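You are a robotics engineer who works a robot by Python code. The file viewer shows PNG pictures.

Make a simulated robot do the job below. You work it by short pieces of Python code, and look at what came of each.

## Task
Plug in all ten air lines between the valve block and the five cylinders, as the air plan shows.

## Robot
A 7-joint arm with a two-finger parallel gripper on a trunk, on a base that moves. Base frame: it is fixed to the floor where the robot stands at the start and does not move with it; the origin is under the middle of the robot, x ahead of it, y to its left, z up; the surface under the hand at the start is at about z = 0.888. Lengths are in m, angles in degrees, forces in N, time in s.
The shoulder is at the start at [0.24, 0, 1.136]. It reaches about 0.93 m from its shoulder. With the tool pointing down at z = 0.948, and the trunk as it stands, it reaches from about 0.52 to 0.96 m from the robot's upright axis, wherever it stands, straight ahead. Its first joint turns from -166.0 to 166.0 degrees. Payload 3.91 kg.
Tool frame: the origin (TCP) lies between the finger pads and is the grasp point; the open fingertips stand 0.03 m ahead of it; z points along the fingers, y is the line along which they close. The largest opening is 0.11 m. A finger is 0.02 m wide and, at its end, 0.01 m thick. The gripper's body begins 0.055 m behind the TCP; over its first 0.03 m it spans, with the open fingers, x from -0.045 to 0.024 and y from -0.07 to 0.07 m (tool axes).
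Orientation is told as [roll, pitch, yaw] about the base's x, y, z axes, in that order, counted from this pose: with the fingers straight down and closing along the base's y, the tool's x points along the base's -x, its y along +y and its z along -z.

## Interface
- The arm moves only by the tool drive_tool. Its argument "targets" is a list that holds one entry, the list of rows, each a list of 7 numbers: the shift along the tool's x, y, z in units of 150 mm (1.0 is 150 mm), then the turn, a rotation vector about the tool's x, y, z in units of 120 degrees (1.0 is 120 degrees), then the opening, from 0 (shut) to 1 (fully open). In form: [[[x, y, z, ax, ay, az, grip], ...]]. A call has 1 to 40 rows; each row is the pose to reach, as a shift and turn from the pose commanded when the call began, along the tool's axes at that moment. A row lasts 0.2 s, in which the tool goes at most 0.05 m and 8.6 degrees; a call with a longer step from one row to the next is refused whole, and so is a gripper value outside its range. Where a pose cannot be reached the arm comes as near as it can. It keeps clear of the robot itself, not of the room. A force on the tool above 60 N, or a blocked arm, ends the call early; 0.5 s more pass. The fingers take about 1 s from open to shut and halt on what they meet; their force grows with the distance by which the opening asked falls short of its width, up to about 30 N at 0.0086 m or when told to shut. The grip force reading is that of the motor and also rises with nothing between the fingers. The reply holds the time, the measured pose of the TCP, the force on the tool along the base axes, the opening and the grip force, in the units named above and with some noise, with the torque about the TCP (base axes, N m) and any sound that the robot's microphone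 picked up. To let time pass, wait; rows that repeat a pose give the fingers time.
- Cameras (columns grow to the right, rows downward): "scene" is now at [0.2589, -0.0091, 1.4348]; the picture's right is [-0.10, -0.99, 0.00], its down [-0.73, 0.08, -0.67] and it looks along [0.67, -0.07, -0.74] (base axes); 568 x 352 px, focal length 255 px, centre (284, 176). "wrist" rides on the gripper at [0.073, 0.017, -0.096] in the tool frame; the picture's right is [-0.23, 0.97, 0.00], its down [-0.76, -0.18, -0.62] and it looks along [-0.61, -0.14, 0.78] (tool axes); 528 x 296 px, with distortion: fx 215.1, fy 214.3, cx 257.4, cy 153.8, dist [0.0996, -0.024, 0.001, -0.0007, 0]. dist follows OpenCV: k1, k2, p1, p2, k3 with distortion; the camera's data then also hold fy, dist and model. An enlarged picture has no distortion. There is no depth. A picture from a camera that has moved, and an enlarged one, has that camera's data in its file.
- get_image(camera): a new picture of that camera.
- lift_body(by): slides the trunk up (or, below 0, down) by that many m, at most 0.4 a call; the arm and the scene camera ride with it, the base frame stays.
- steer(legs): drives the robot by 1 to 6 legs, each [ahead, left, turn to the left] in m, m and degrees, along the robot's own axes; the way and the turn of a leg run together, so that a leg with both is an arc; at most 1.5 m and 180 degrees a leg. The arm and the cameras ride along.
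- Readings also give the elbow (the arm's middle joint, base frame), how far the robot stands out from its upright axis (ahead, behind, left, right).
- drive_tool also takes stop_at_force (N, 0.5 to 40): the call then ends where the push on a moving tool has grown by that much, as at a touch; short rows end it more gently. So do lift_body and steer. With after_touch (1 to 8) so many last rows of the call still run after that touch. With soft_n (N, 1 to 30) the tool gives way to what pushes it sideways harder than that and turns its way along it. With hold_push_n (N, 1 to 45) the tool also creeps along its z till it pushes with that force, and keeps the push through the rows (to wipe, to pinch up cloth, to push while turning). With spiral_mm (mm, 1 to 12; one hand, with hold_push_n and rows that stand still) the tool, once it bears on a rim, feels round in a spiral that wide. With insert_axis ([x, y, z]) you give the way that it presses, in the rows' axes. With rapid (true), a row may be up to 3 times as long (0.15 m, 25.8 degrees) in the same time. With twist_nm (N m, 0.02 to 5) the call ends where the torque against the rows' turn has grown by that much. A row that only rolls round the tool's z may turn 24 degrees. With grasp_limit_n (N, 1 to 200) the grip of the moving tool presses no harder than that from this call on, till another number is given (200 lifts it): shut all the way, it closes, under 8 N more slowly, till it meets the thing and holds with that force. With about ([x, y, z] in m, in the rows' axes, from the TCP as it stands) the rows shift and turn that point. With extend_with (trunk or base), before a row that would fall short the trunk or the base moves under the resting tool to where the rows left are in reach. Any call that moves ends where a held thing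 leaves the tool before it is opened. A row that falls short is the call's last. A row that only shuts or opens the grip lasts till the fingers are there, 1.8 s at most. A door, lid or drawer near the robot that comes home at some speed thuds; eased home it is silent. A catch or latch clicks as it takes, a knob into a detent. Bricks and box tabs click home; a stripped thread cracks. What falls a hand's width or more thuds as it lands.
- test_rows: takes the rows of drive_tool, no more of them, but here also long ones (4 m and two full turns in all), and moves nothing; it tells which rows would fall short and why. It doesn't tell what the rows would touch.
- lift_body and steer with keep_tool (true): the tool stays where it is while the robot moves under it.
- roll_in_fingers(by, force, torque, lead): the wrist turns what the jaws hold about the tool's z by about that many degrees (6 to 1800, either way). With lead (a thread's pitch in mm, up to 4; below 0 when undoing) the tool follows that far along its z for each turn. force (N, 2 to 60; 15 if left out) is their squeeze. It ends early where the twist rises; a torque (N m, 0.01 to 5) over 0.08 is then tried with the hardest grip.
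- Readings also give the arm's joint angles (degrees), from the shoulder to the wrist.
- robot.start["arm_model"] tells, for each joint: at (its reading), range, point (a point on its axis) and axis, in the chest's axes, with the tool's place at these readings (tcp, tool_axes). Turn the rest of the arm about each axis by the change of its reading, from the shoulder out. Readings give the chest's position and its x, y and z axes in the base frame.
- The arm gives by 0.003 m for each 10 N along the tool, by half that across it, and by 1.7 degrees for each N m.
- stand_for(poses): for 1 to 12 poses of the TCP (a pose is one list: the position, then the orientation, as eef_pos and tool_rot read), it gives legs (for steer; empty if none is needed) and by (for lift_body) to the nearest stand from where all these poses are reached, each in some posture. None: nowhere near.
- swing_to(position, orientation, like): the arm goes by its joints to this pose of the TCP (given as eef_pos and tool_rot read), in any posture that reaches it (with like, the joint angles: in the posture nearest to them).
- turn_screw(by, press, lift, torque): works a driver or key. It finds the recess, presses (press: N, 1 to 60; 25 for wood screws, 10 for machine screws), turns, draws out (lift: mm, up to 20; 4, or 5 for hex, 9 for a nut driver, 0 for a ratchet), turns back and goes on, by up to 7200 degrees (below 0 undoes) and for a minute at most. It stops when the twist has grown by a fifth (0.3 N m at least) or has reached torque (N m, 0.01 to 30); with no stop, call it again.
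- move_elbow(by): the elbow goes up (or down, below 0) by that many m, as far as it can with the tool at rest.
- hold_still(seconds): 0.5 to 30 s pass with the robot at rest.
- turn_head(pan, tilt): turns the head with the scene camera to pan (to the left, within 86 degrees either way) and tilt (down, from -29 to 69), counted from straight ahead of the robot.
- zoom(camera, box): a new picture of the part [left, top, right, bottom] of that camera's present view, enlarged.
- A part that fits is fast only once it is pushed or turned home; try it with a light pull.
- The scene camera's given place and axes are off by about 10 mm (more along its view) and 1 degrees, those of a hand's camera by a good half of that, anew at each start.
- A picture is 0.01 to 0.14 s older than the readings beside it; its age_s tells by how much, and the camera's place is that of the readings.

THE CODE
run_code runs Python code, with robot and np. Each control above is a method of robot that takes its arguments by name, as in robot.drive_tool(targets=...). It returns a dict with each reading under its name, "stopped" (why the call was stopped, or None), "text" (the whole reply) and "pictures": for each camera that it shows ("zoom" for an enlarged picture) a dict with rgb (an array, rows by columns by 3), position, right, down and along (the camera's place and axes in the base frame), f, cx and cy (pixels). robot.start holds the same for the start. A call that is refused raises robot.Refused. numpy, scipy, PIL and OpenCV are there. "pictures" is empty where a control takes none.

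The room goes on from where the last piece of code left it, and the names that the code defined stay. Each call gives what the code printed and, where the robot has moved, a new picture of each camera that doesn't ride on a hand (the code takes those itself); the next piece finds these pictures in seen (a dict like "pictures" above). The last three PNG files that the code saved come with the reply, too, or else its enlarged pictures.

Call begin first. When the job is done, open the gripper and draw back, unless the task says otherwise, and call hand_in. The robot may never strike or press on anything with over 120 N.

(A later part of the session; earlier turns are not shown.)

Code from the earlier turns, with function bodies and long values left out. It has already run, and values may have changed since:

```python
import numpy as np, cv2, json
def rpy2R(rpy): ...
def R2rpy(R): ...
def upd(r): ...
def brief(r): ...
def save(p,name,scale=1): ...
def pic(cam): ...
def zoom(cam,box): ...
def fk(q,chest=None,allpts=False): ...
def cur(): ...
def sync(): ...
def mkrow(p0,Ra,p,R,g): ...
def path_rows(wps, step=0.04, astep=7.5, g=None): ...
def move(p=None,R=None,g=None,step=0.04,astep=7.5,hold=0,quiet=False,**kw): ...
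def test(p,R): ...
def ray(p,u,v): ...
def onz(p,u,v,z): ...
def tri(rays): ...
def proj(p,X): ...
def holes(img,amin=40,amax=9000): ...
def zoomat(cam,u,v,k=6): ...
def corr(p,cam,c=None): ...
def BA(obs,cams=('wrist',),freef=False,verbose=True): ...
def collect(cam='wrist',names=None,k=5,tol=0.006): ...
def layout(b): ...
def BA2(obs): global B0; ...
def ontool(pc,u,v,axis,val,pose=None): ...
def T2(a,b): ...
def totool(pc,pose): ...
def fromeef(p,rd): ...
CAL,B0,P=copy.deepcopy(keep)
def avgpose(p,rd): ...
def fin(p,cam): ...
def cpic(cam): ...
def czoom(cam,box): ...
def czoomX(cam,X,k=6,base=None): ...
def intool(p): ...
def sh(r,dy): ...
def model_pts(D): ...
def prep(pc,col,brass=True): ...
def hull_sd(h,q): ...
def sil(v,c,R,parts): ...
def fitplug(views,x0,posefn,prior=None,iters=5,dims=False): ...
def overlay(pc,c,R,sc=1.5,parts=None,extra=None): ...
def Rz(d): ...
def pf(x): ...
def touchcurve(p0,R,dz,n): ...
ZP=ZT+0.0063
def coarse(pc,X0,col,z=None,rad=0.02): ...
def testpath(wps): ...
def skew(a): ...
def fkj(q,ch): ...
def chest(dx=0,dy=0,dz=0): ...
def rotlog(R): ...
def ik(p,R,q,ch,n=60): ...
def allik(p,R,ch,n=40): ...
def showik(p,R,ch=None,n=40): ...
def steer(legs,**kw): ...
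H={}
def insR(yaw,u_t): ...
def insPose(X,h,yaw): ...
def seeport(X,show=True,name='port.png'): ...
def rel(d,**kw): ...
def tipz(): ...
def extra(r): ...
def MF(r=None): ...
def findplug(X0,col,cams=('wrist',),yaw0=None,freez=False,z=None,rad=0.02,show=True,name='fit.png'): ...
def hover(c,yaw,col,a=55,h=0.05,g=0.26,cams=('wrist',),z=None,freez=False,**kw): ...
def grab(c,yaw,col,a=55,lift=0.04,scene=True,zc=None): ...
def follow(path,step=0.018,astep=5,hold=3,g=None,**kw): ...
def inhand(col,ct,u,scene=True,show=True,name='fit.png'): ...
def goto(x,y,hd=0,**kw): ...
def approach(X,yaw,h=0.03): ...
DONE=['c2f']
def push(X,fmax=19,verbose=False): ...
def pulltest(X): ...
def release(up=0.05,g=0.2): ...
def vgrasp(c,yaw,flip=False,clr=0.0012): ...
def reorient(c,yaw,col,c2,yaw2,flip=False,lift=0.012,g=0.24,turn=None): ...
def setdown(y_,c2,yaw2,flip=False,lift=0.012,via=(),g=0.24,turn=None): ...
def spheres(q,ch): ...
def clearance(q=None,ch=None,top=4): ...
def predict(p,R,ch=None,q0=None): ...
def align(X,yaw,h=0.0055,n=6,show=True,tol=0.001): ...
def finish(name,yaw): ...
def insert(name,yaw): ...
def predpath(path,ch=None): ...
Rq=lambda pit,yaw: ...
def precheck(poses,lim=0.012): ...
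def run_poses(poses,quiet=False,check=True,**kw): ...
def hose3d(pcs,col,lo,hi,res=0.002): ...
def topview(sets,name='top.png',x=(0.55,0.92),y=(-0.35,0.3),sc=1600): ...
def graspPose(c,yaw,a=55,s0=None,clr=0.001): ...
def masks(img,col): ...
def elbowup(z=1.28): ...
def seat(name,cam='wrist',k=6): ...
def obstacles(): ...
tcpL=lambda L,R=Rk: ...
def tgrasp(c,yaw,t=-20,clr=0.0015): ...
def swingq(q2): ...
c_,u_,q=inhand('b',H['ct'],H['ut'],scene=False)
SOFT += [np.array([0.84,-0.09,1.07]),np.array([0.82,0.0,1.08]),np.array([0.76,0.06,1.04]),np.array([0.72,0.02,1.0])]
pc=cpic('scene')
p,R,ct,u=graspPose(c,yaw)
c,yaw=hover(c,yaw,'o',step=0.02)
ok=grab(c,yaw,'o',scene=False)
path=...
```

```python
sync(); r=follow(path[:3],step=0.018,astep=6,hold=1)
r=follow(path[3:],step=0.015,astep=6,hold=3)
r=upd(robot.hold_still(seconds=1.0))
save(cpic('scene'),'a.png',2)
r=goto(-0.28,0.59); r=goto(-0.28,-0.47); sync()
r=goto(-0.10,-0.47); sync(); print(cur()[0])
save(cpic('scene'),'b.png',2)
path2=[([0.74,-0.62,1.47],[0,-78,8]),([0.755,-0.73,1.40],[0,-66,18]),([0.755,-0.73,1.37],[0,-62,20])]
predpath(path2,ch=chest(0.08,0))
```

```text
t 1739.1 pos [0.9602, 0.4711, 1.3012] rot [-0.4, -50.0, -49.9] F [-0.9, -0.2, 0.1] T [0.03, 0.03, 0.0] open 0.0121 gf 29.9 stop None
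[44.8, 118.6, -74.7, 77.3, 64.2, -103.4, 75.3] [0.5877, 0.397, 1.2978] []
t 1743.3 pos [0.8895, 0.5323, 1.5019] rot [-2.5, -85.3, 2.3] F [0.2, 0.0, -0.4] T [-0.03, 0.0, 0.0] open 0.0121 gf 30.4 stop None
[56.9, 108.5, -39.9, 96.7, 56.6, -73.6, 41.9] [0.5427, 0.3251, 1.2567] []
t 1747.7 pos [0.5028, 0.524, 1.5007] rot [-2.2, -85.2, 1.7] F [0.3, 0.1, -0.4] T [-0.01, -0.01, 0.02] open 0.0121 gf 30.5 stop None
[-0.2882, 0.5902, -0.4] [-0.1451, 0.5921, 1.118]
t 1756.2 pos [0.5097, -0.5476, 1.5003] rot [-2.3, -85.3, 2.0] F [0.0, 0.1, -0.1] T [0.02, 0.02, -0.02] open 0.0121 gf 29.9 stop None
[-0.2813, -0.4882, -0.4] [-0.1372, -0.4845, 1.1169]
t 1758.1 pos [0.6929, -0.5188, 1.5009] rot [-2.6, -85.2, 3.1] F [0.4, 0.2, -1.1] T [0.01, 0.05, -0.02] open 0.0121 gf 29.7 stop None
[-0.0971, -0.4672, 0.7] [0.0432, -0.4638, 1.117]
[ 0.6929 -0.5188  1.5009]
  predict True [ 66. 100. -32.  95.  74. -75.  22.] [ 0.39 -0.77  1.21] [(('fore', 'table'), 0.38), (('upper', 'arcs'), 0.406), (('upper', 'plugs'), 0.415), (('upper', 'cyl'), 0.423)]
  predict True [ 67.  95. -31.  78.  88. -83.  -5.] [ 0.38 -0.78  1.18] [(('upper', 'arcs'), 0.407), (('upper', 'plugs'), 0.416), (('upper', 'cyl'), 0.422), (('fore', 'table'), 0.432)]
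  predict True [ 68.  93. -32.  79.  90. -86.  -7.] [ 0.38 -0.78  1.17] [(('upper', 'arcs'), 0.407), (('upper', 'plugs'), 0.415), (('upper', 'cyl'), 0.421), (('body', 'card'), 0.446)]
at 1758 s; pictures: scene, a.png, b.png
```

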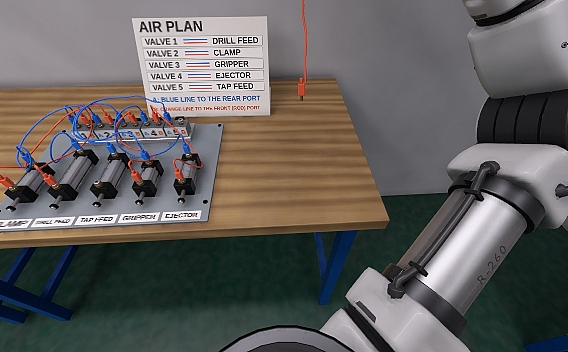

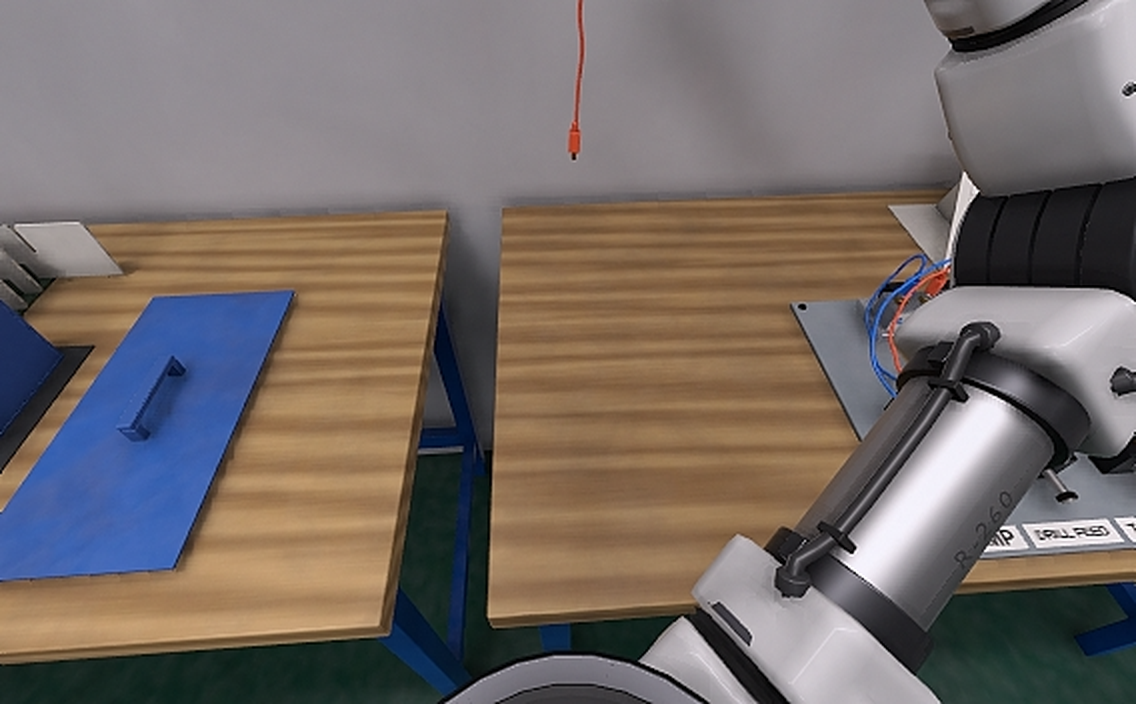

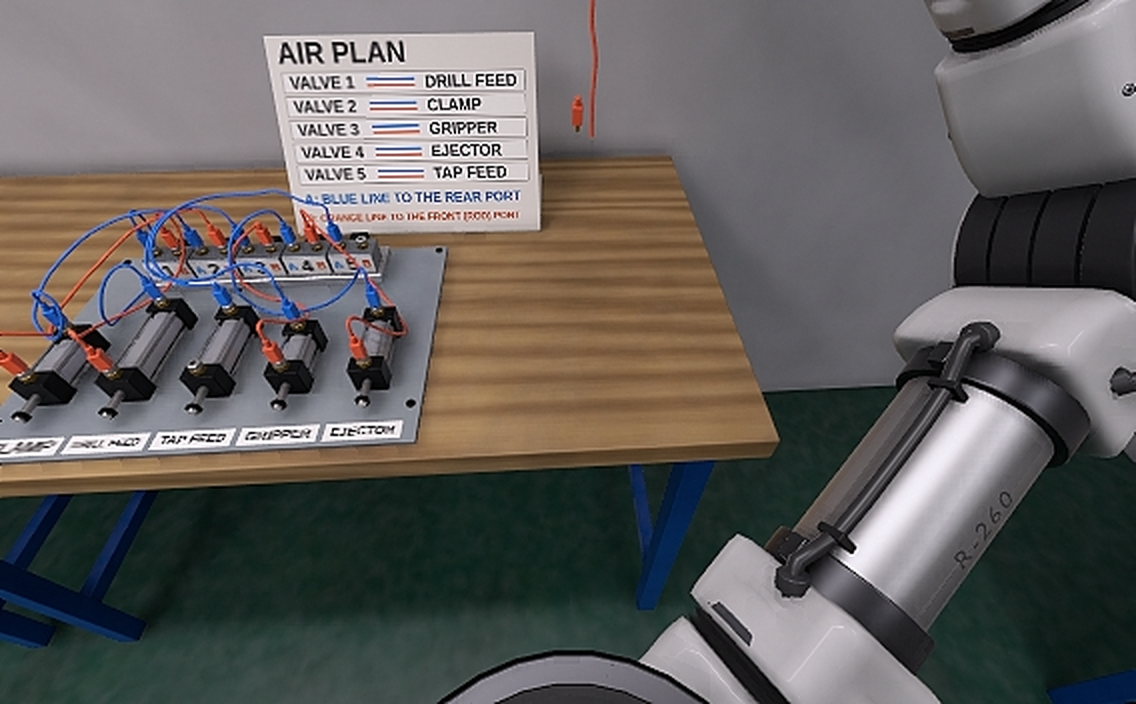

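```python
r=goto(-0.02,-0.47,keep_tool=True); sync()
r=follow(path2,step=0.015,astep=4,hold=2); elbowup(1.25)
r=upd(robot.hold_still(seconds=3)); sync()
save(czoomX('scene',np.array([0.8,-0.70,1.0]),3),'a.png',2)
```

```text
t 1763.9 pos [0.6916, -0.5174, 1.5005] rot [-2.8, -85.3, 2.8] F [-0.2, 0.1, -1.3] T [0.02, 0.0, 0.0] open 0.0121 gf 30.4 stop None
[-0.0219, -0.4676, -0.3] [0.1193, -0.4687, 1.1176]
t 1768.4 pos [0.7556, -0.731, 1.3705] rot [-0.5, -62.0, 20.6] F [-0.2, 0.3, 0.1] T [-0.01, 0.02, 0.01] open 0.0121 gf 30.3 stop None
[65.4, 93.6, -31.6, 78.2, 88.5, -86.4, -6.7] [0.3834, -0.7856, 1.1649] []
elbow [82.2, 109.4, -57.0, 78.7, 118.5, -63.8, -12.0] [0.293, -0.7957, 1.2576]
at 1773 s; pictures: scene, a.png
```

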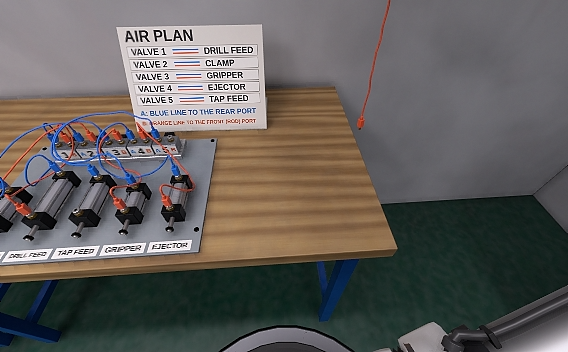

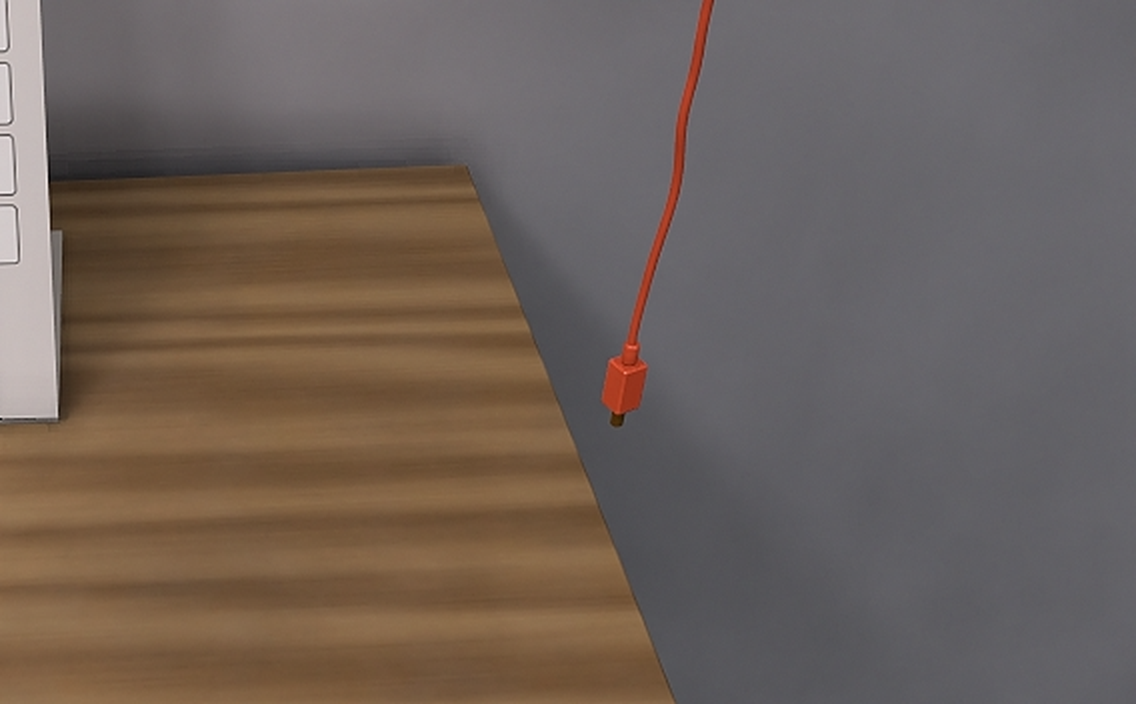

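```python
pc=cpic('scene')
for z in (0.92,0.95,0.98,1.0): print(onz(pc,360.5,129.5,z).round(3))
gl=[([0.76,-0.70,1.325],[0,-59,20]),([0.76,-0.60,1.27],[0,-55,22]),([0.765,-0.47,1.20],[0,-48,30]),([0.80,-0.34,1.135],[0,-40,45]),insPose(P['5B']+[0.015,0,0],0.09,58),insPose(P['5B'],-0.011,58)]
predpath(gl)
sync(); r=follow(gl[:3],step=0.013,astep=4,hold=1)
save(cpic('scene'),'a.png',2)
```

```text
[ 0.844 -0.756  0.92 ]
[ 0.808 -0.738  0.95 ]
[ 0.771 -0.721  0.98 ]
[ 0.746 -0.709  1.   ]
  predict True [ 83. 108. -60.  87. 116. -60.  -7.] [ 0.29 -0.8   1.25] [(('body', 'card'), 0.406), (('cam', 'table'), 0.41), (('fore', 'table'), 0.414), (('box', 'card'), 0.423)]
  predict True [ 83. 111. -65. 102. 111. -54.   7.] [ 0.29 -0.79  1.26] [(('body', 'card'), 0.346), (('box', 'card'), 0.348), (('cam', 'table'), 0.364), (('flange', 'card'), 0.386)]
  predict True [ 72. 115. -73. 109. 107. -50.  16.] [ 0.35 -0.76  1.28] [(('body', 'card'), 0.265), (('box', 'card'), 0.279), (('body', 'arcs'), 0.291), (('cam', 'table'), 0.311)]
  predict True [ 49. 113. -83. 100. 108. -53.   9.] [ 0.46 -0.7   1.26] [(('body', 'arcs'), 0.181), (('body', 'card'), 0.189), (('body', 'plugs'), 0.207), (('cam', 'arcs'), 0.212)]
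  predict True [ 28. 107. -90.  83. 109. -57.  -3.] [ 0.54 -0.6   1.22] [(('body', 'arcs'), 0.122), (('cam', 'arcs'), 0.125), (('body', 'card'), 0.134), (('box', 'arcs'), 0.136)]
  predict True [ 29. 102. -97.  91. 101. -47.   2.] [ 0.54 -0.61  1.19] [(('body', 'arcs'), 0.046), (('box', 'arcs'), 0.06), (('cam', 'arcs'), 0.062), (('body', 'plugs'), 0.062)]
t 1779.2 pos [0.7637, -0.4692, 1.2013] rot [0.7, -48.0, 29.2] F [0.7, -0.7, -0.6] T [0.0, -0.01, 0.03] open 0.0121 gf 30.2 stop None
[69.5, 108.6, -68.6, 109.1, 101.3, -56.6, 18.9] [0.3672, -0.7743, 1.2468] []
at 1779 s; pictures: scene, a.png
```

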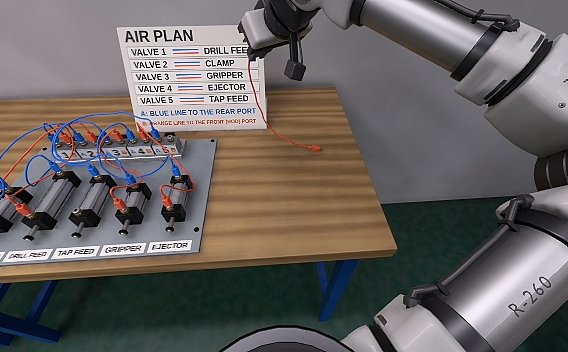

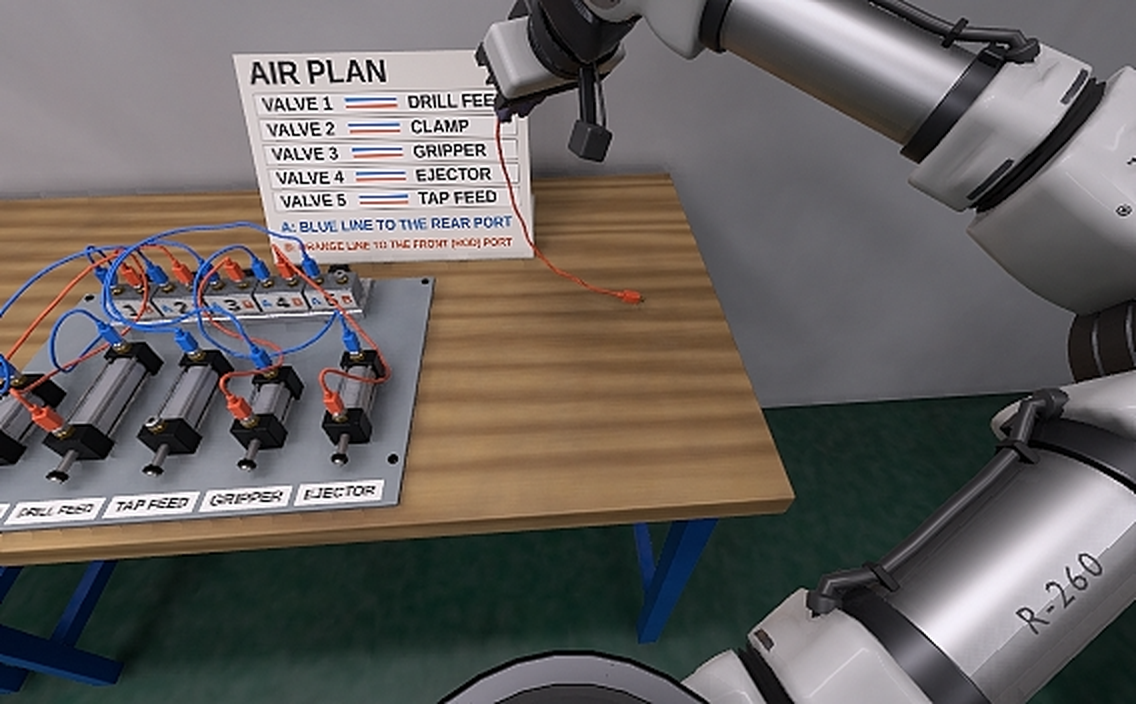

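```python
X=P['5B']; PS=52
pth=[([0.80,-0.34,1.135],[0,-40,40]),insPose(X+[0.02,-0.01,0],0.09,PS)]
r=follow(pth,step=0.013,astep=4,hold=2)
r=goto(-0.04,-0.33,keep_tool=True); sync(); elbowup(1.25)
pth=[insPose(X+[0.022,0,0],0.03,PS),insPose(X,0.024,PS)]
predpath(pth+[insPose(X,-0.011,PS)])
r=follow(pth,step=0.006,astep=3,hold=3)
c_,u_,q=inhand('o',H['ct'],H['ut'],scene=False); print(c_-H['c'],u_-H['u'])
o=seeport(X,name='p0.png')
save(czoomX('scene',np.array([0.8,-0.32,0.96]),2),'a.png',2)
```

```text
t 1785.2 pos [0.8349, -0.2293, 1.0838] rot [0.4, -35.6, 51.3] F [-0.2, 0.0, 0.1] T [-0.01, 0.0, 0.0] open 0.0121 gf 29.4 stop None
[28.4, 102.5, -83.6, 84.8, 98.4, -62.0, 6.8] [0.5443, -0.6044, 1.199] []
t 1788.8 pos [0.8366, -0.2294, 1.083] rot [0.5, -35.5, 51.6] F [-0.2, -0.1, -0.1] T [0.01, 0.0, -0.04] open 0.0121 gf 29.9 stop None
[-0.0372, -0.333, 0.1] [0.1015, -0.3293, 1.1161]
elbow [43.2, 112.4, -94.6, 84.9, 121.4, -53.1, -14.4] [0.4701, -0.5312, 1.251]
  predict True [  42.  109. -100.   88.  117.  -47.  -12.] [ 0.48 -0.53  1.23] [(('body', 'arcs'), 0.073), (('cam', 'arcs'), 0.075), (('box', 'arcs'), 0.083), (('body', 'plugs'), 0.094)]
  predict True [  45.  110. -100.   93.  116.  -44.   -9.] [ 0.47 -0.54  1.24] [(('cam', 'arcs'), 0.062), (('body', 'arcs'), 0.067), (('cam', 'plugs'), 0.081), (('box', 'arcs'), 0.082)]
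  predict True [  44.  108. -103.   94.  113.  -41.   -9.] [ 0.47 -0.54  1.22] [(('body', 'arcs'), 0.046), (('cam', 'arcs'), 0.047), (('cam', 'plugs'), 0.058), (('box', 'arcs'), 0.059)]
t 1793.5 pos [0.816, -0.2185, 1.0153] rot [0.5, -35.5, 51.6] F [0.2, 1.3, -0.7] T [0.04, -0.02, 0.03] open 0.0121 gf 30.4 stop None
[44.7, 107.9, -97.4, 92.8, 113.0, -46.9, -8.5] [0.4705, -0.5456, 1.2207] []
inhand d [-1.1  0.1 -0.7] ang [0.3 1.6 0.4] (0.048, 0.91, 90)
[-0.00011454 -0.00037575 -0.00015814] [ 0.0159347   0.00943699 -0.01162586]
tip-port (along,lat,up) mm [ 0.1 -0.5 23.9] elev 36
seen-port (along,lat) mm -2.0 0.9 axes [11.6 18.9]
at 1794 s; pictures: scene, fit.png, p0.png, a.png
```

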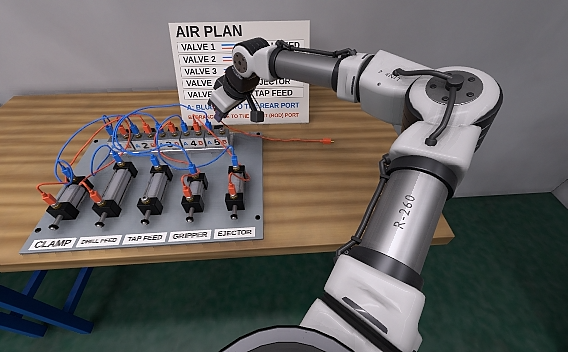

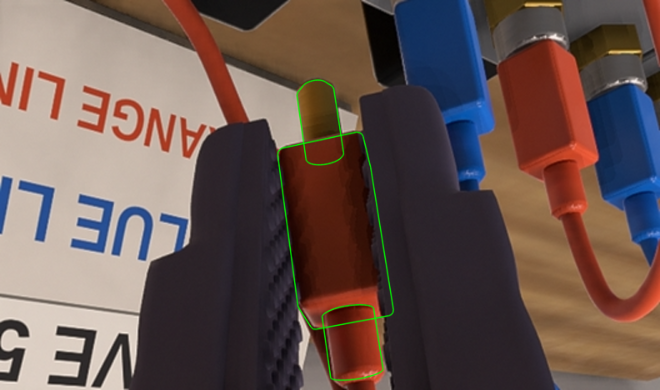

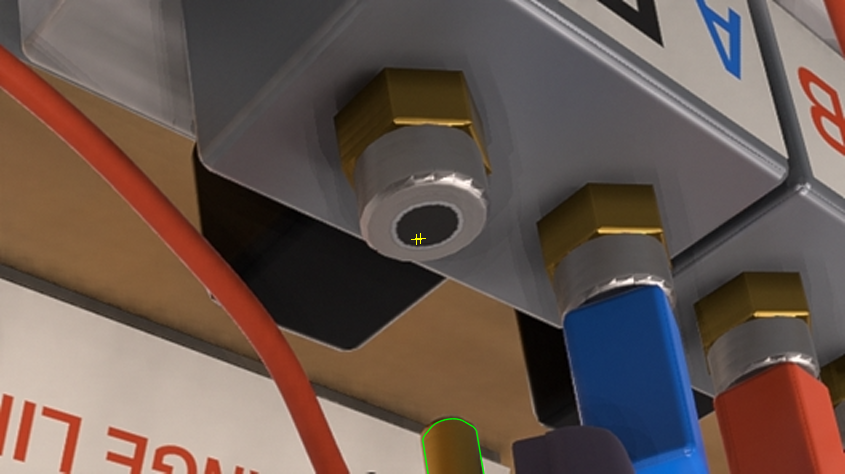

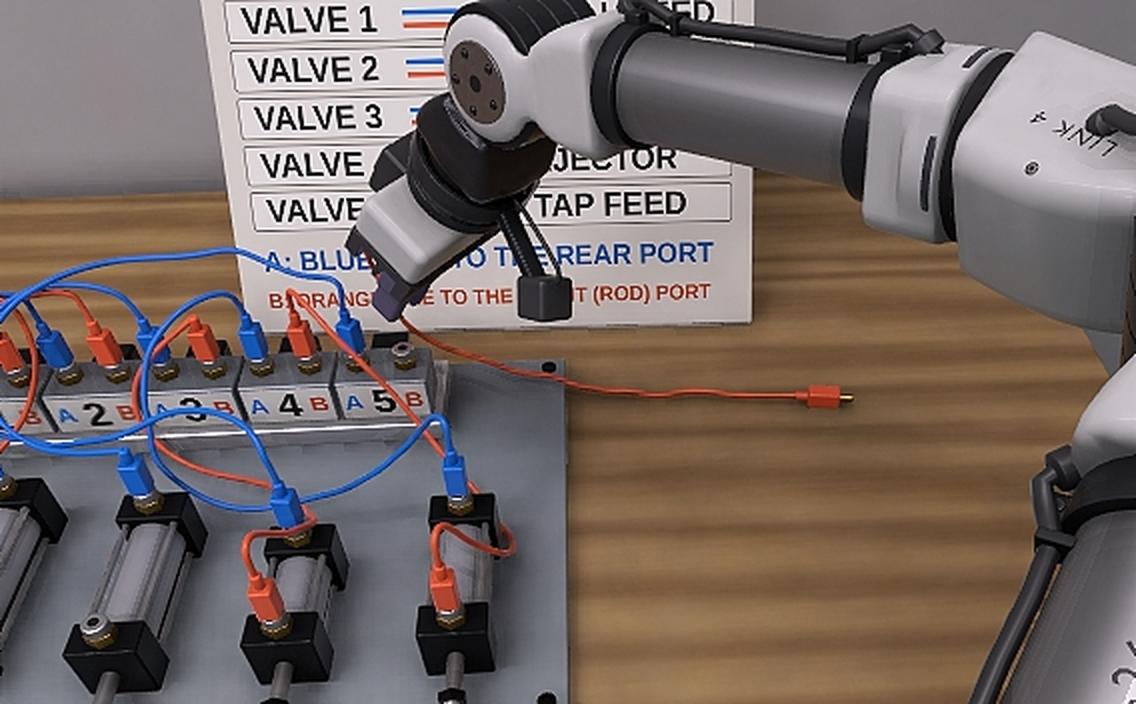

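```python
H.update(c=(c_+H['c'])/2,u=(u_+H['u'])/np.linalg.norm(u_+H['u']))
ok=insert('5B',PS); print(ok,DONE)
if ok:
    r=release(g=0.19)
    sync(); r=follow([([0.78,-0.33,1.14],[0,-25,65]),([0.78,-0.42,1.15],[0,0,80])],step=0.02,astep=7,hold=2,g=0.26)
    pc=cpic('scene'); save(czoomX('scene',np.array([0.8,-0.30,0.96]),2.3),'a.png',2)
    X=onz(pc,326,141,ZP); c,yaw,Rp=findplug(X,'o',('scene',)); print(c,yaw)
    p,R,ct,u=graspPose(c,yaw)
    predpath([([c[0],c[1]+0.02,1.08],[0,35,yaw-180]),(p+[0,0,0.05],R),(p,R)])
```

```text
tip-port (along,lat,up) mm [-0.1 -0.6 24. ] elev 36
seen-port (along,lat) mm -2.0 0.9 axes [11.7 19. ]
tip-port (along,lat,up) mm [1.4 0.5 6. ] elev 31
seen-port (along,lat) mm -0.0 -0.2 axes [ 9.6 19.3]
  err mm [-0.4 -1.5 -0.5] ang 0.39
tip-port (along,lat,up) mm [0.4 0.4 6.6] elev 31
seen-port (along,lat) mm 0.9 0.1 axes [10.2 20. ]
  err mm [ 0.3 -0.2 -1.1] ang 0.39
   -11.4 [0.16 0.17 9.17] ['heard: snap']
push [(5.1, -0.4), (3.1, -0.2), (-0.8, 0.0), (0.8, 0.6), (-3.1, 3.4), (-4.4, 3.6), (-6.1, 4.8), (-6.7, 6.7), (-7.7, 8.9), (-8.1, 11.5), (-11.4, 9.2), (-11.2, 10.4), (-11.3, 14.3), (-11.2, 17.8), (-11.3, 21.2)] snap True F [ 0.05 -0.1  21.25] tip [ -0.9  -0.2 -11.3]
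tip-port (along,lat,up) mm [ -0.8   0.5 -11.3] elev 24
hole not seen
pull True [-0.51 -0.48 -5.05] moved 0.0 []
True ['c2f', '1A', 'c2r', '1B', 'c1f', 'c1r', '2A', '2B', 'c4r', '3A', 'c4f', '3B', 'c5r', '4A', 'c5f', '4B', '5A', 'c3r', '5B']
t 1818.2 pos [0.7869, -0.2543, 1.0499] rot [-0.5, -35.7, 52.3] F [0.8, 0.7, -0.3] T [0.01, 0.0, -0.02] open 0.021 gf 0.1 stop None
t 1821.0 pos [0.7823, -0.4201, 1.1492] rot [-0.3, -0.2, 80.2] F [0.1, -0.5, 0.0] T [-0.01, -0.01, -0.02] open 0.0289 gf 0.0 stop None
[46.5, 113.8, -85.3, 69.0, 111.0, -102.1, -54.3] [0.4555, -0.5441, 1.2646] []
plug [ 820.7 -524.3  885.9  -98.6    0.3    0.4] (0.052, 0.88, 218)
[ 0.8206546  -0.52427948  0.88592526] -98.6173856810226
  predict True [  35.  113. -107.   62.   88. -105.  -63.] [ 0.49 -0.49  1.25] [(('body', 'card'), 0.1), (('wrist', 'card'), 0.132), (('flange', 'card'), 0.141), (('box', 'card'), 0.145)]
  predict True [  28.  104. -122.   64.   74. -104.  -52.] [ 0.53 -0.47  1.18] [(('body', 'card'), 0.056), (('wrist', 'card'), 0.074), (('wrist', 'arcs'), 0.084), (('flange', 'card'), 0.091)]
  predict True [  27.   99. -123.   62.   73. -102.  -50.] [ 0.53 -0.46  1.15] [(('body', 'card'), 0.041), (('body', 'table'), 0.042), (('flange', 'table'), 0.058), (('wrist', 'card'), 0.059)]
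at 1821 s; pictures: scene, port.png, a.png, fit.png
```

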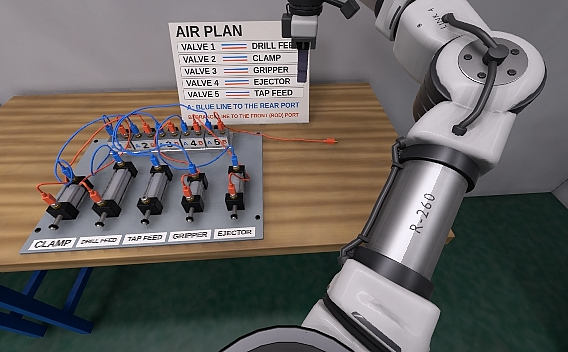

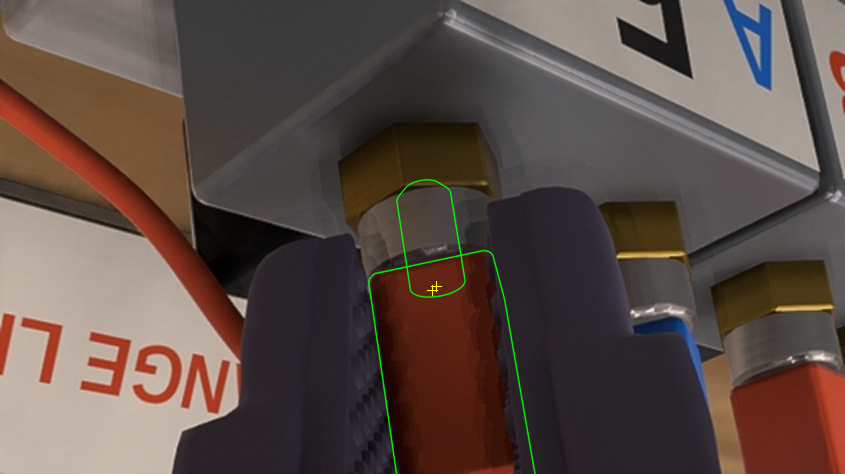

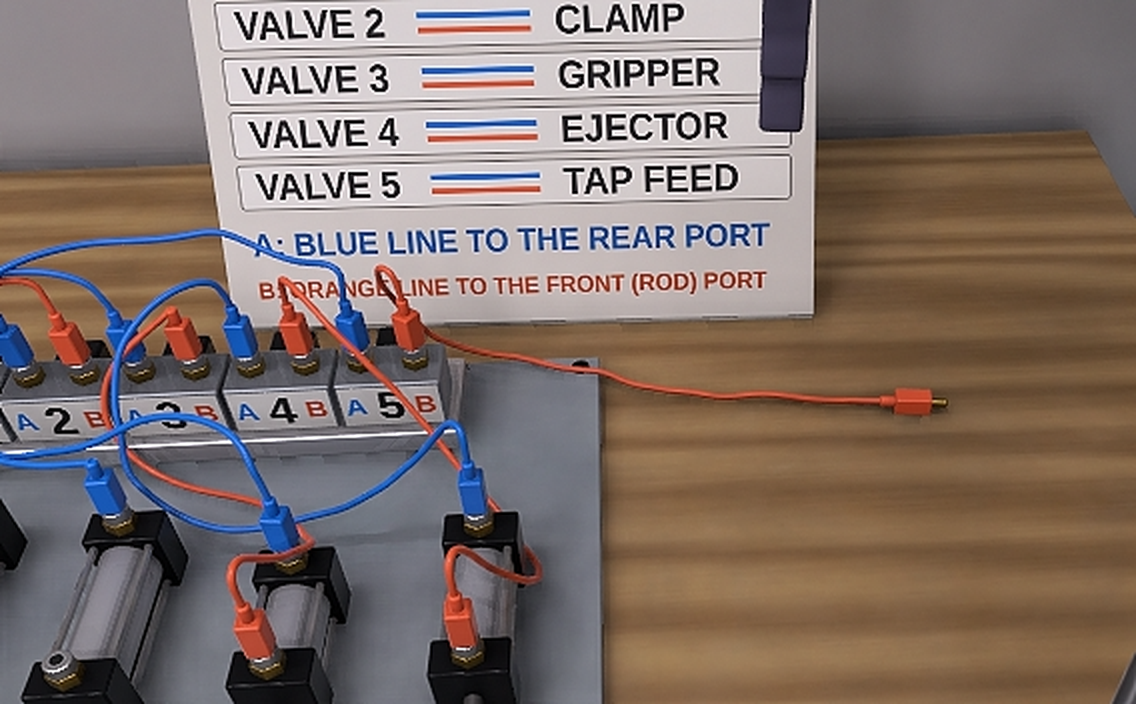

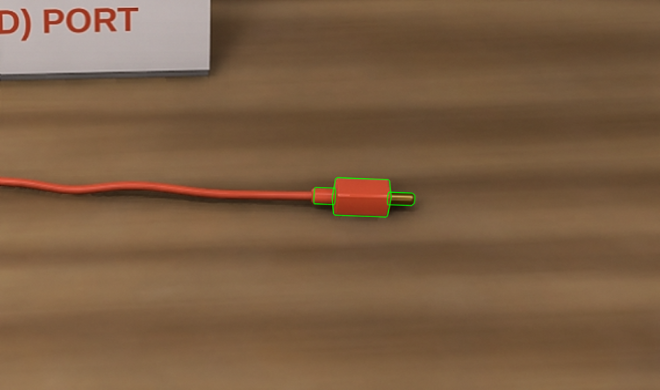

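```python
sync(); r=follow([([c[0],c[1]+0.02,1.08],[0,35,yaw-180])],step=0.02,astep=6,hold=1)
elbowup(1.28)
c,yaw=hover(c,yaw,'o',step=0.015); print(c,yaw,clearance())
ok=grab(c,yaw,'o',scene=False); print(ok,H)
pth=[([0.815,-0.47,1.06],[0,20,82]),([0.82,-0.39,1.19],[0,-10,62]),([0.85,-0.29,1.26],[0,-30,30]),([0.875,-0.21,1.29],[0,-35,12]),([0.86,-0.14,1.30],[0,-35,5])]
predpath(pth)
if ok:
    sync(); r=follow(pth,step=0.013,astep=5,hold=2)
    save(czoomX('scene',np.array([0.82,-0.18,1.08]),2.2),'a.png',2)
```

```text
t 1822.9 pos [0.8182, -0.503, 1.0794] rot [0.1, 35.0, 81.1] F [0.1, -0.4, 0.6] T [-0.03, 0.01, 0.0] open 0.0289 gf 0.1 stop None
[35.8, 113.1, -106.1, 62.3, 87.4, -105.3, -62.0] [0.4928, -0.497, 1.2477] []
elbow [32.5, 119.8, -120.1, 62.5, 99.8, -97.7, -62.2] [0.4875, -0.4734, 1.2816]
t 1826.2 pos [0.8233, -0.5082, 0.9554] rot [0.1, 54.8, 81.9] F [-0.5, 0.4, 0.1] T [0.02, 0.01, 0.01] open 0.0289 gf 0.1 stop None
[26.4, 106.8, -126.8, 64.2, 79.6, -101.0, -51.6] [0.5282, -0.4651, 1.1965]
plug [ 819.2 -523.3  886.1  -98.    -1.6    0.2] (0.106, 0.99, 204)
[ 0.81922324 -0.52331401  0.88605283] -97.95041068451008 [(('body', 'card'), 0.057), (('wrist', 'card'), 0.075), (('wrist', 'arcs'), 0.085), (('flange', 'card'), 0.092)]
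t 1828.7 pos [0.8217, -0.5053, 0.9049] rot [0.0, 55.4, 82.3] F [0.1, -0.1, 2.0] T [-0.04, 0.02, 0.03] open 0.0289 gf 0.1 stop None
  at [ 0.1  1.3 -0.7]
t 1830.3 pos [0.8217, -0.5053, 0.9049] rot [0.0, 55.4, 82.3] F [0.0, -0.4, -0.6] T [-0.01, -0.04, -0.01] open 0.0119 gf 30.3 stop None
t 1831.5 pos [0.8214, -0.5075, 0.9449] rot [0.0, 55.4, 82.3] F [-0.4, 0.1, -0.2] T [0.01, 0.0, 0.0] open 0.0119 gf 30.1 stop None
inhand d [1.1 0.4 0.7] ang [ 0.2 -0.1  0.4] (0.022, 1.0, 89)
True {'c': array([-0.00571653,  0.00036653,  0.02606674]), 'u': array([0.57261102, 0.00778526, 0.81979022]), 'col': 'o', 'ct': array([-0.00680565,  0.        ,  0.02532174]), 'ut': array([0.57357644, 0.        , 0.81915204])}
  predict True [  39.  113. -103.   66.   99.  -98.  -59.] [ 0.48 -0.52  1.25] [(('body', 'card'), 0.106), (('wrist', 'card'), 0.145), (('flange', 'card'), 0.15), (('box', 'card'), 0.153)]
  predict True [ 40. 116. -87.  57. 118. -98. -40.] [ 0.47 -0.51  1.28] [(('body', 'card'), 0.16), (('box', 'card'), 0.197), (('flange', 'card'), 0.216), (('wrist', 'card'), 0.244)]
  predict True [ 40. 122. -85.  66. 118. -77.   2.] [ 0.46 -0.49  1.32] [(('body', 'card'), 0.212), (('box', 'card'), 0.233), (('flange', 'card'), 0.267), (('body', 'arcs'), 0.284)]
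  predict True [ 26. 124. -86.  60. 103. -78.  27.] [ 0.48 -0.43  1.32] [(('body', 'card'), 0.233), (('box', 'card'), 0.245), (('body', 'arcs'), 0.265), (('cam', 'arcs'), 0.277)]
  predict True [ 15. 124. -86.  56.  95. -84.  39.] [ 0.5  -0.37  1.32] [(('cam', 'arcs'), 0.257), (('body', 'card'), 0.259), (('body', 'arcs'), 0.264), (('box', 'card'), 0.266)]
t 1841.5 pos [0.8588, -0.1398, 1.3009] rot [0.0, -35.2, 5.0] F [-0.6, 0.6, -0.3] T [0.04, -0.03, -0.01] open 0.0119 gf 29.8 stop None
[13.0, 114.5, -69.0, 56.9, 76.5, -93.8, 39.1] [0.5208, -0.3713, 1.2806] []
at 1841 s; pictures: scene, fit.png, a.png
```

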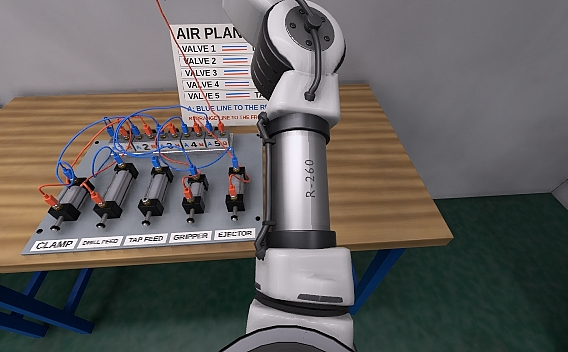

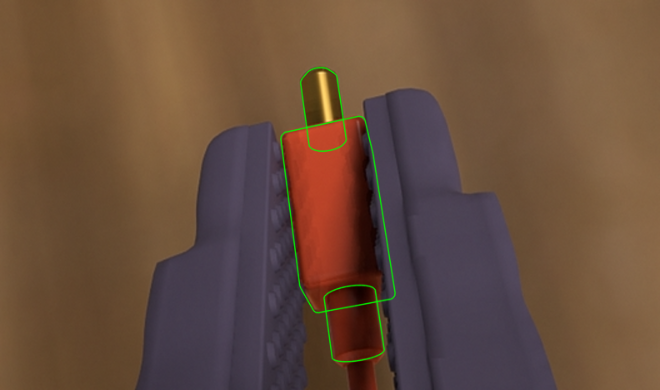

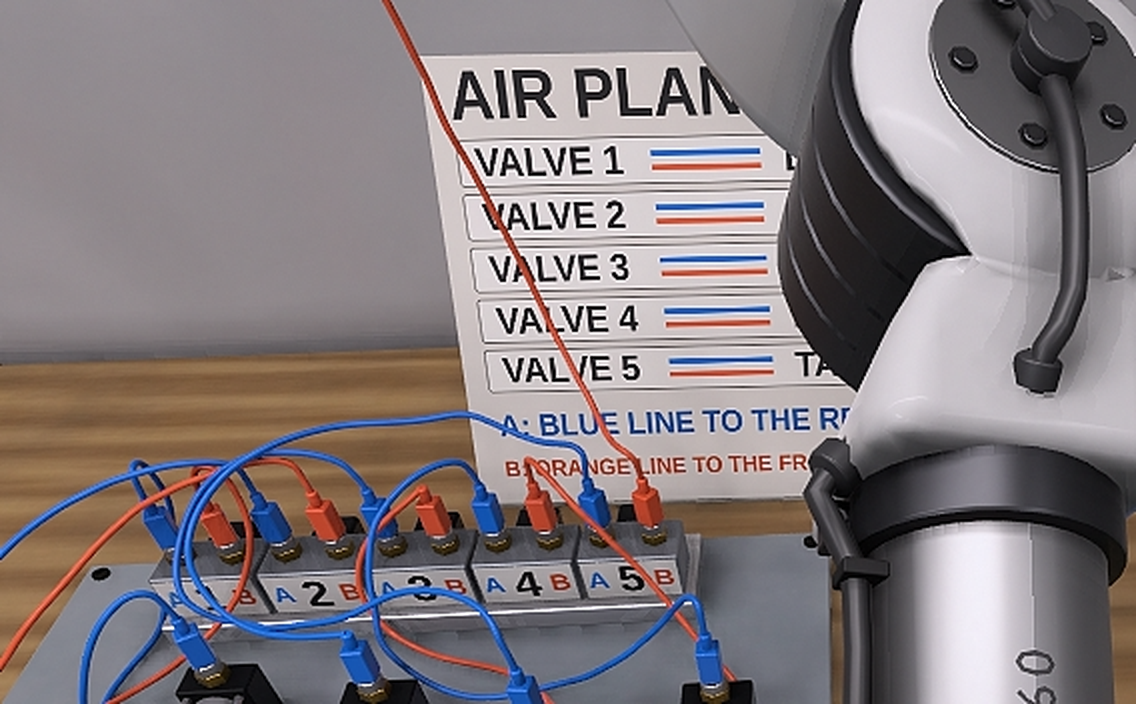

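```python
X=P['c3f']
sync(); r=follow([([0.75,-0.13,1.26],[0,-35,0])],step=0.012,astep=5,hold=1)
r=goto(-0.12,-0.23,keep_tool=True); sync(); elbowup(1.3)
pth=[([0.65,-0.10,1.17],[0,-35,0]),insPose(X,0.08,0),insPose(X,0.03,0),insPose(X,-0.011,0)]
predpath(pth)
r=follow(pth[:3],step=0.01,astep=4,hold=3)
c_,u_,q=inhand('o',H['ct'],H['ut'],scene=False); print(c_-H['c'],u_-H['u'])
o=seeport(X,name='p0.png'); save(cpic('wrist'),'c.png',2)
```

```text
t 1843.8 pos [0.7495, -0.1301, 1.2589] rot [0.2, -34.8, 0.1] F [0.0, 0.4, 0.0] T [0.01, 0.0, 0.02] open 0.0119 gf 29.8 stop None
[24.0, 112.2, -65.2, 88.2, 79.6, -100.6, 63.8] [0.5104, -0.4318, 1.2699] []
t 1847.2 pos [0.7478, -0.1307, 1.2591] rot [0.2, -34.8, 0.0] F [1.1, -0.2, 0.3] T [0.02, 0.0, -0.02] open 0.0119 gf 29.8 stop None
[-0.1247, -0.2263, 0.3] [0.017, -0.2287, 1.1202]
elbow [33.3, 117.2, -74.6, 77.1, 87.9, -86.5, 47.9] [0.4028, -0.3728, 1.2957]
  predict True [ 43. 114. -74. 107.  85. -84.  69.] [ 0.38 -0.42  1.28] [(('body', 'arcs'), 0.157), (('box', 'arcs'), 0.171), (('flange', 'arcs'), 0.199), (('cam', 'arcs'), 0.205)]
  predict True [ 37. 111. -83. 122.  77. -83.  89.] [ 0.41 -0.4   1.26] [(('body', 'arcs'), 0.113), (('box', 'arcs'), 0.135), (('body', 'plugs'), 0.138), (('body', 'cyl'), 0.164)]
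  predict True [ 36. 108. -89. 124.  70. -81.  93.] [ 0.42 -0.4   1.23] [(('body', 'arcs'), 0.075), (('body', 'plugs'), 0.096), (('box', 'arcs'), 0.114), (('body', 'cyl'), 0.118)]
  predict True [ 34. 106. -95. 125.  65. -79.  96.] [ 0.42 -0.39  1.21] [(('body', 'arcs'), 0.055), (('body', 'plugs'), 0.068), (('body', 'cyl'), 0.082), (('box', 'arcs'), 0.093)]
t 1855.3 pos [0.5831, -0.0421, 1.0164] rot [-0.6, -34.8, 0.3] F [0.7, 0.4, -0.5] T [0.01, -0.02, 0.04] open 0.0119 gf 30.2 stop None
[34.7, 100.5, -85.3, 123.7, 66.6, -88.3, 90.2] [0.4256, -0.4011, 1.1897] []
inhand d [1.1 0.4 0.8] ang [-0.3 -1.2  0.2] (0.035, 0.96, 85)
[0.00003389 0.00001838 0.00007945] [-0.01607161 -0.00438304  0.01102402]
tip-port (along,lat,up) mm [-1.   1.  30.4] elev 39
seen-port (along,lat) mm -0.3 -0.3 axes [12.3 18.3]
at 1855 s; pictures: scene, fit.png, p0.png, c.png
```

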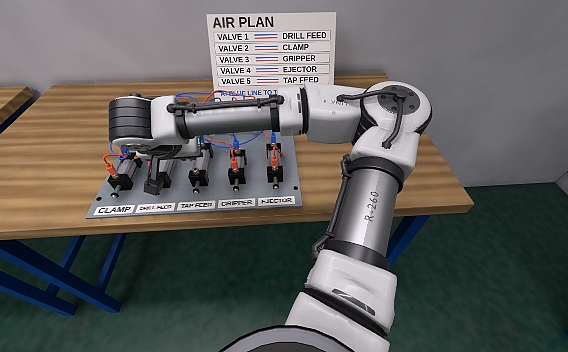

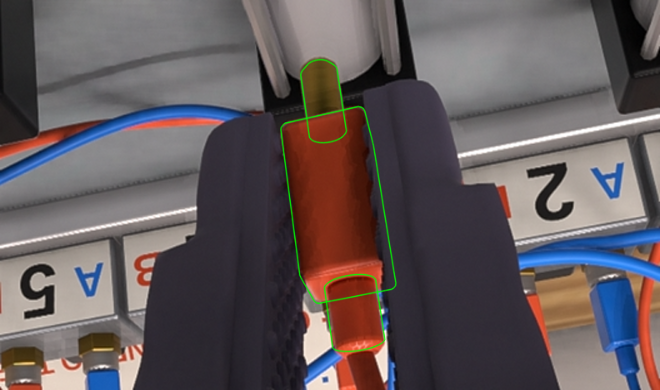

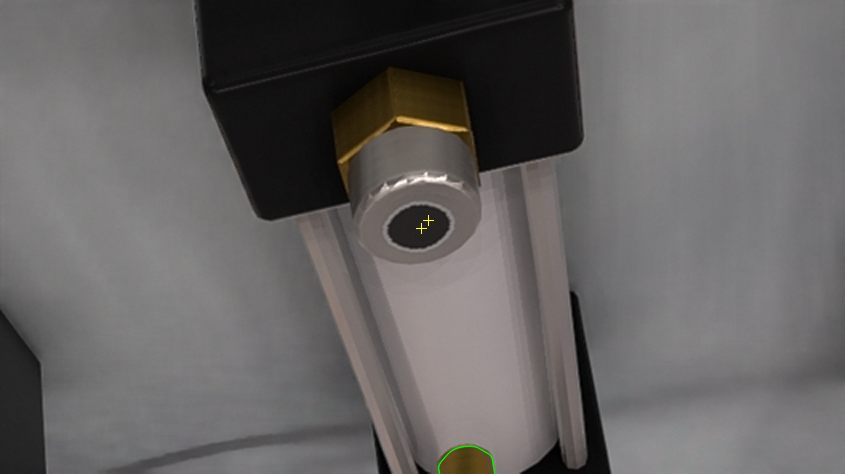

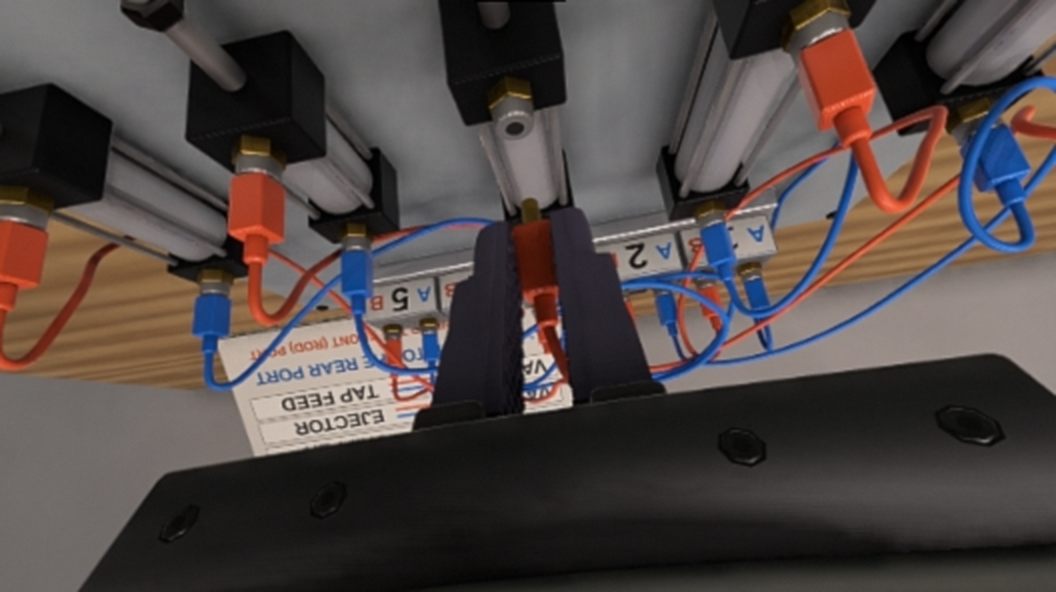

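```python
H.update(c=(c_+H['c'])/2,u=(u_+H['u'])/np.linalg.norm(u_+H['u']))
ok=insert('c3f',0); print(ok,DONE,len(DONE))
if ok:
    r=release()
    sync(); r=follow([([0.51,-0.05,1.14],[0,-30,0]),([0.56,-0.12,1.28],[0,-15,0])],step=0.02,astep=7,hold=2,g=0.26)
    save(cpic('wrist'),'c.png',2); save(czoomX('scene',np.array([0.72,-0.04,0.96]),2.4),'a.png',2)
```

```text
tip-port (along,lat,up) mm [-0.8  1.  30.4] elev 39
seen-port (along,lat) mm -0.3 -0.3 axes [12.5 18.4]
tip-port (along,lat,up) mm [ 0.8 -0.1  4.9] elev 33
seen-port (along,lat) mm 0.2 -0.3 axes [10.8 19.3]
  err mm [-0.8 -0.1  0.6] ang 0.17
   -11.4 [-0.98  1.3   9.11] ['heard: snap']
push [(2.9, -0.2), (1.7, -0.1), (-1.7, -0.1), (-2.5, 1.8), (-2.0, 3.0), (-4.7, 3.4), (-6.7, 6.2), (-6.4, 7.8), (-6.5, 11.9), (-11.4, 9.1), (-11.7, 10.0), (-11.7, 14.8), (-11.7, 18.6), (-11.9, 25.1)] snap True F [ 0.75 -0.96 25.14] tip [  1.2   1.2 -11.9]
tip-port (along,lat,up) mm [  1.1   1.3 -11.9] elev 26
hole not seen
pull True [-0.31 -0.39 -2.82] moved -0.6 []
True ['c2f', '1A', 'c2r', '1B', 'c1f', 'c1r', '2A', '2B', 'c4r', '3A', 'c4f', '3B', 'c5r', '4A', 'c5f', '4B', '5A', 'c3r', '5B', 'c3f'] 20
t 1877.7 pos [0.5398, -0.0431, 1.0438] rot [-0.2, -34.4, 0.2] F [-0.3, 0.6, 0.0] T [0.03, 0.0, 0.0] open 0.0216 gf 0.0 stop None
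t 1881.4 pos [0.5603, -0.1216, 1.2815] rot [0.1, -15.2, 0.2] F [-0.4, -0.3, -0.1] T [0.0, 0.01, 0.02] open 0.0291 gf 0.1 stop None
[37.9, 114.5, -54.6, 93.9, 105.3, -114.2, 65.0] [0.3869, -0.4018, 1.2842] []
at 1881 s; pictures: scene, port.png, c.png, a.png
```

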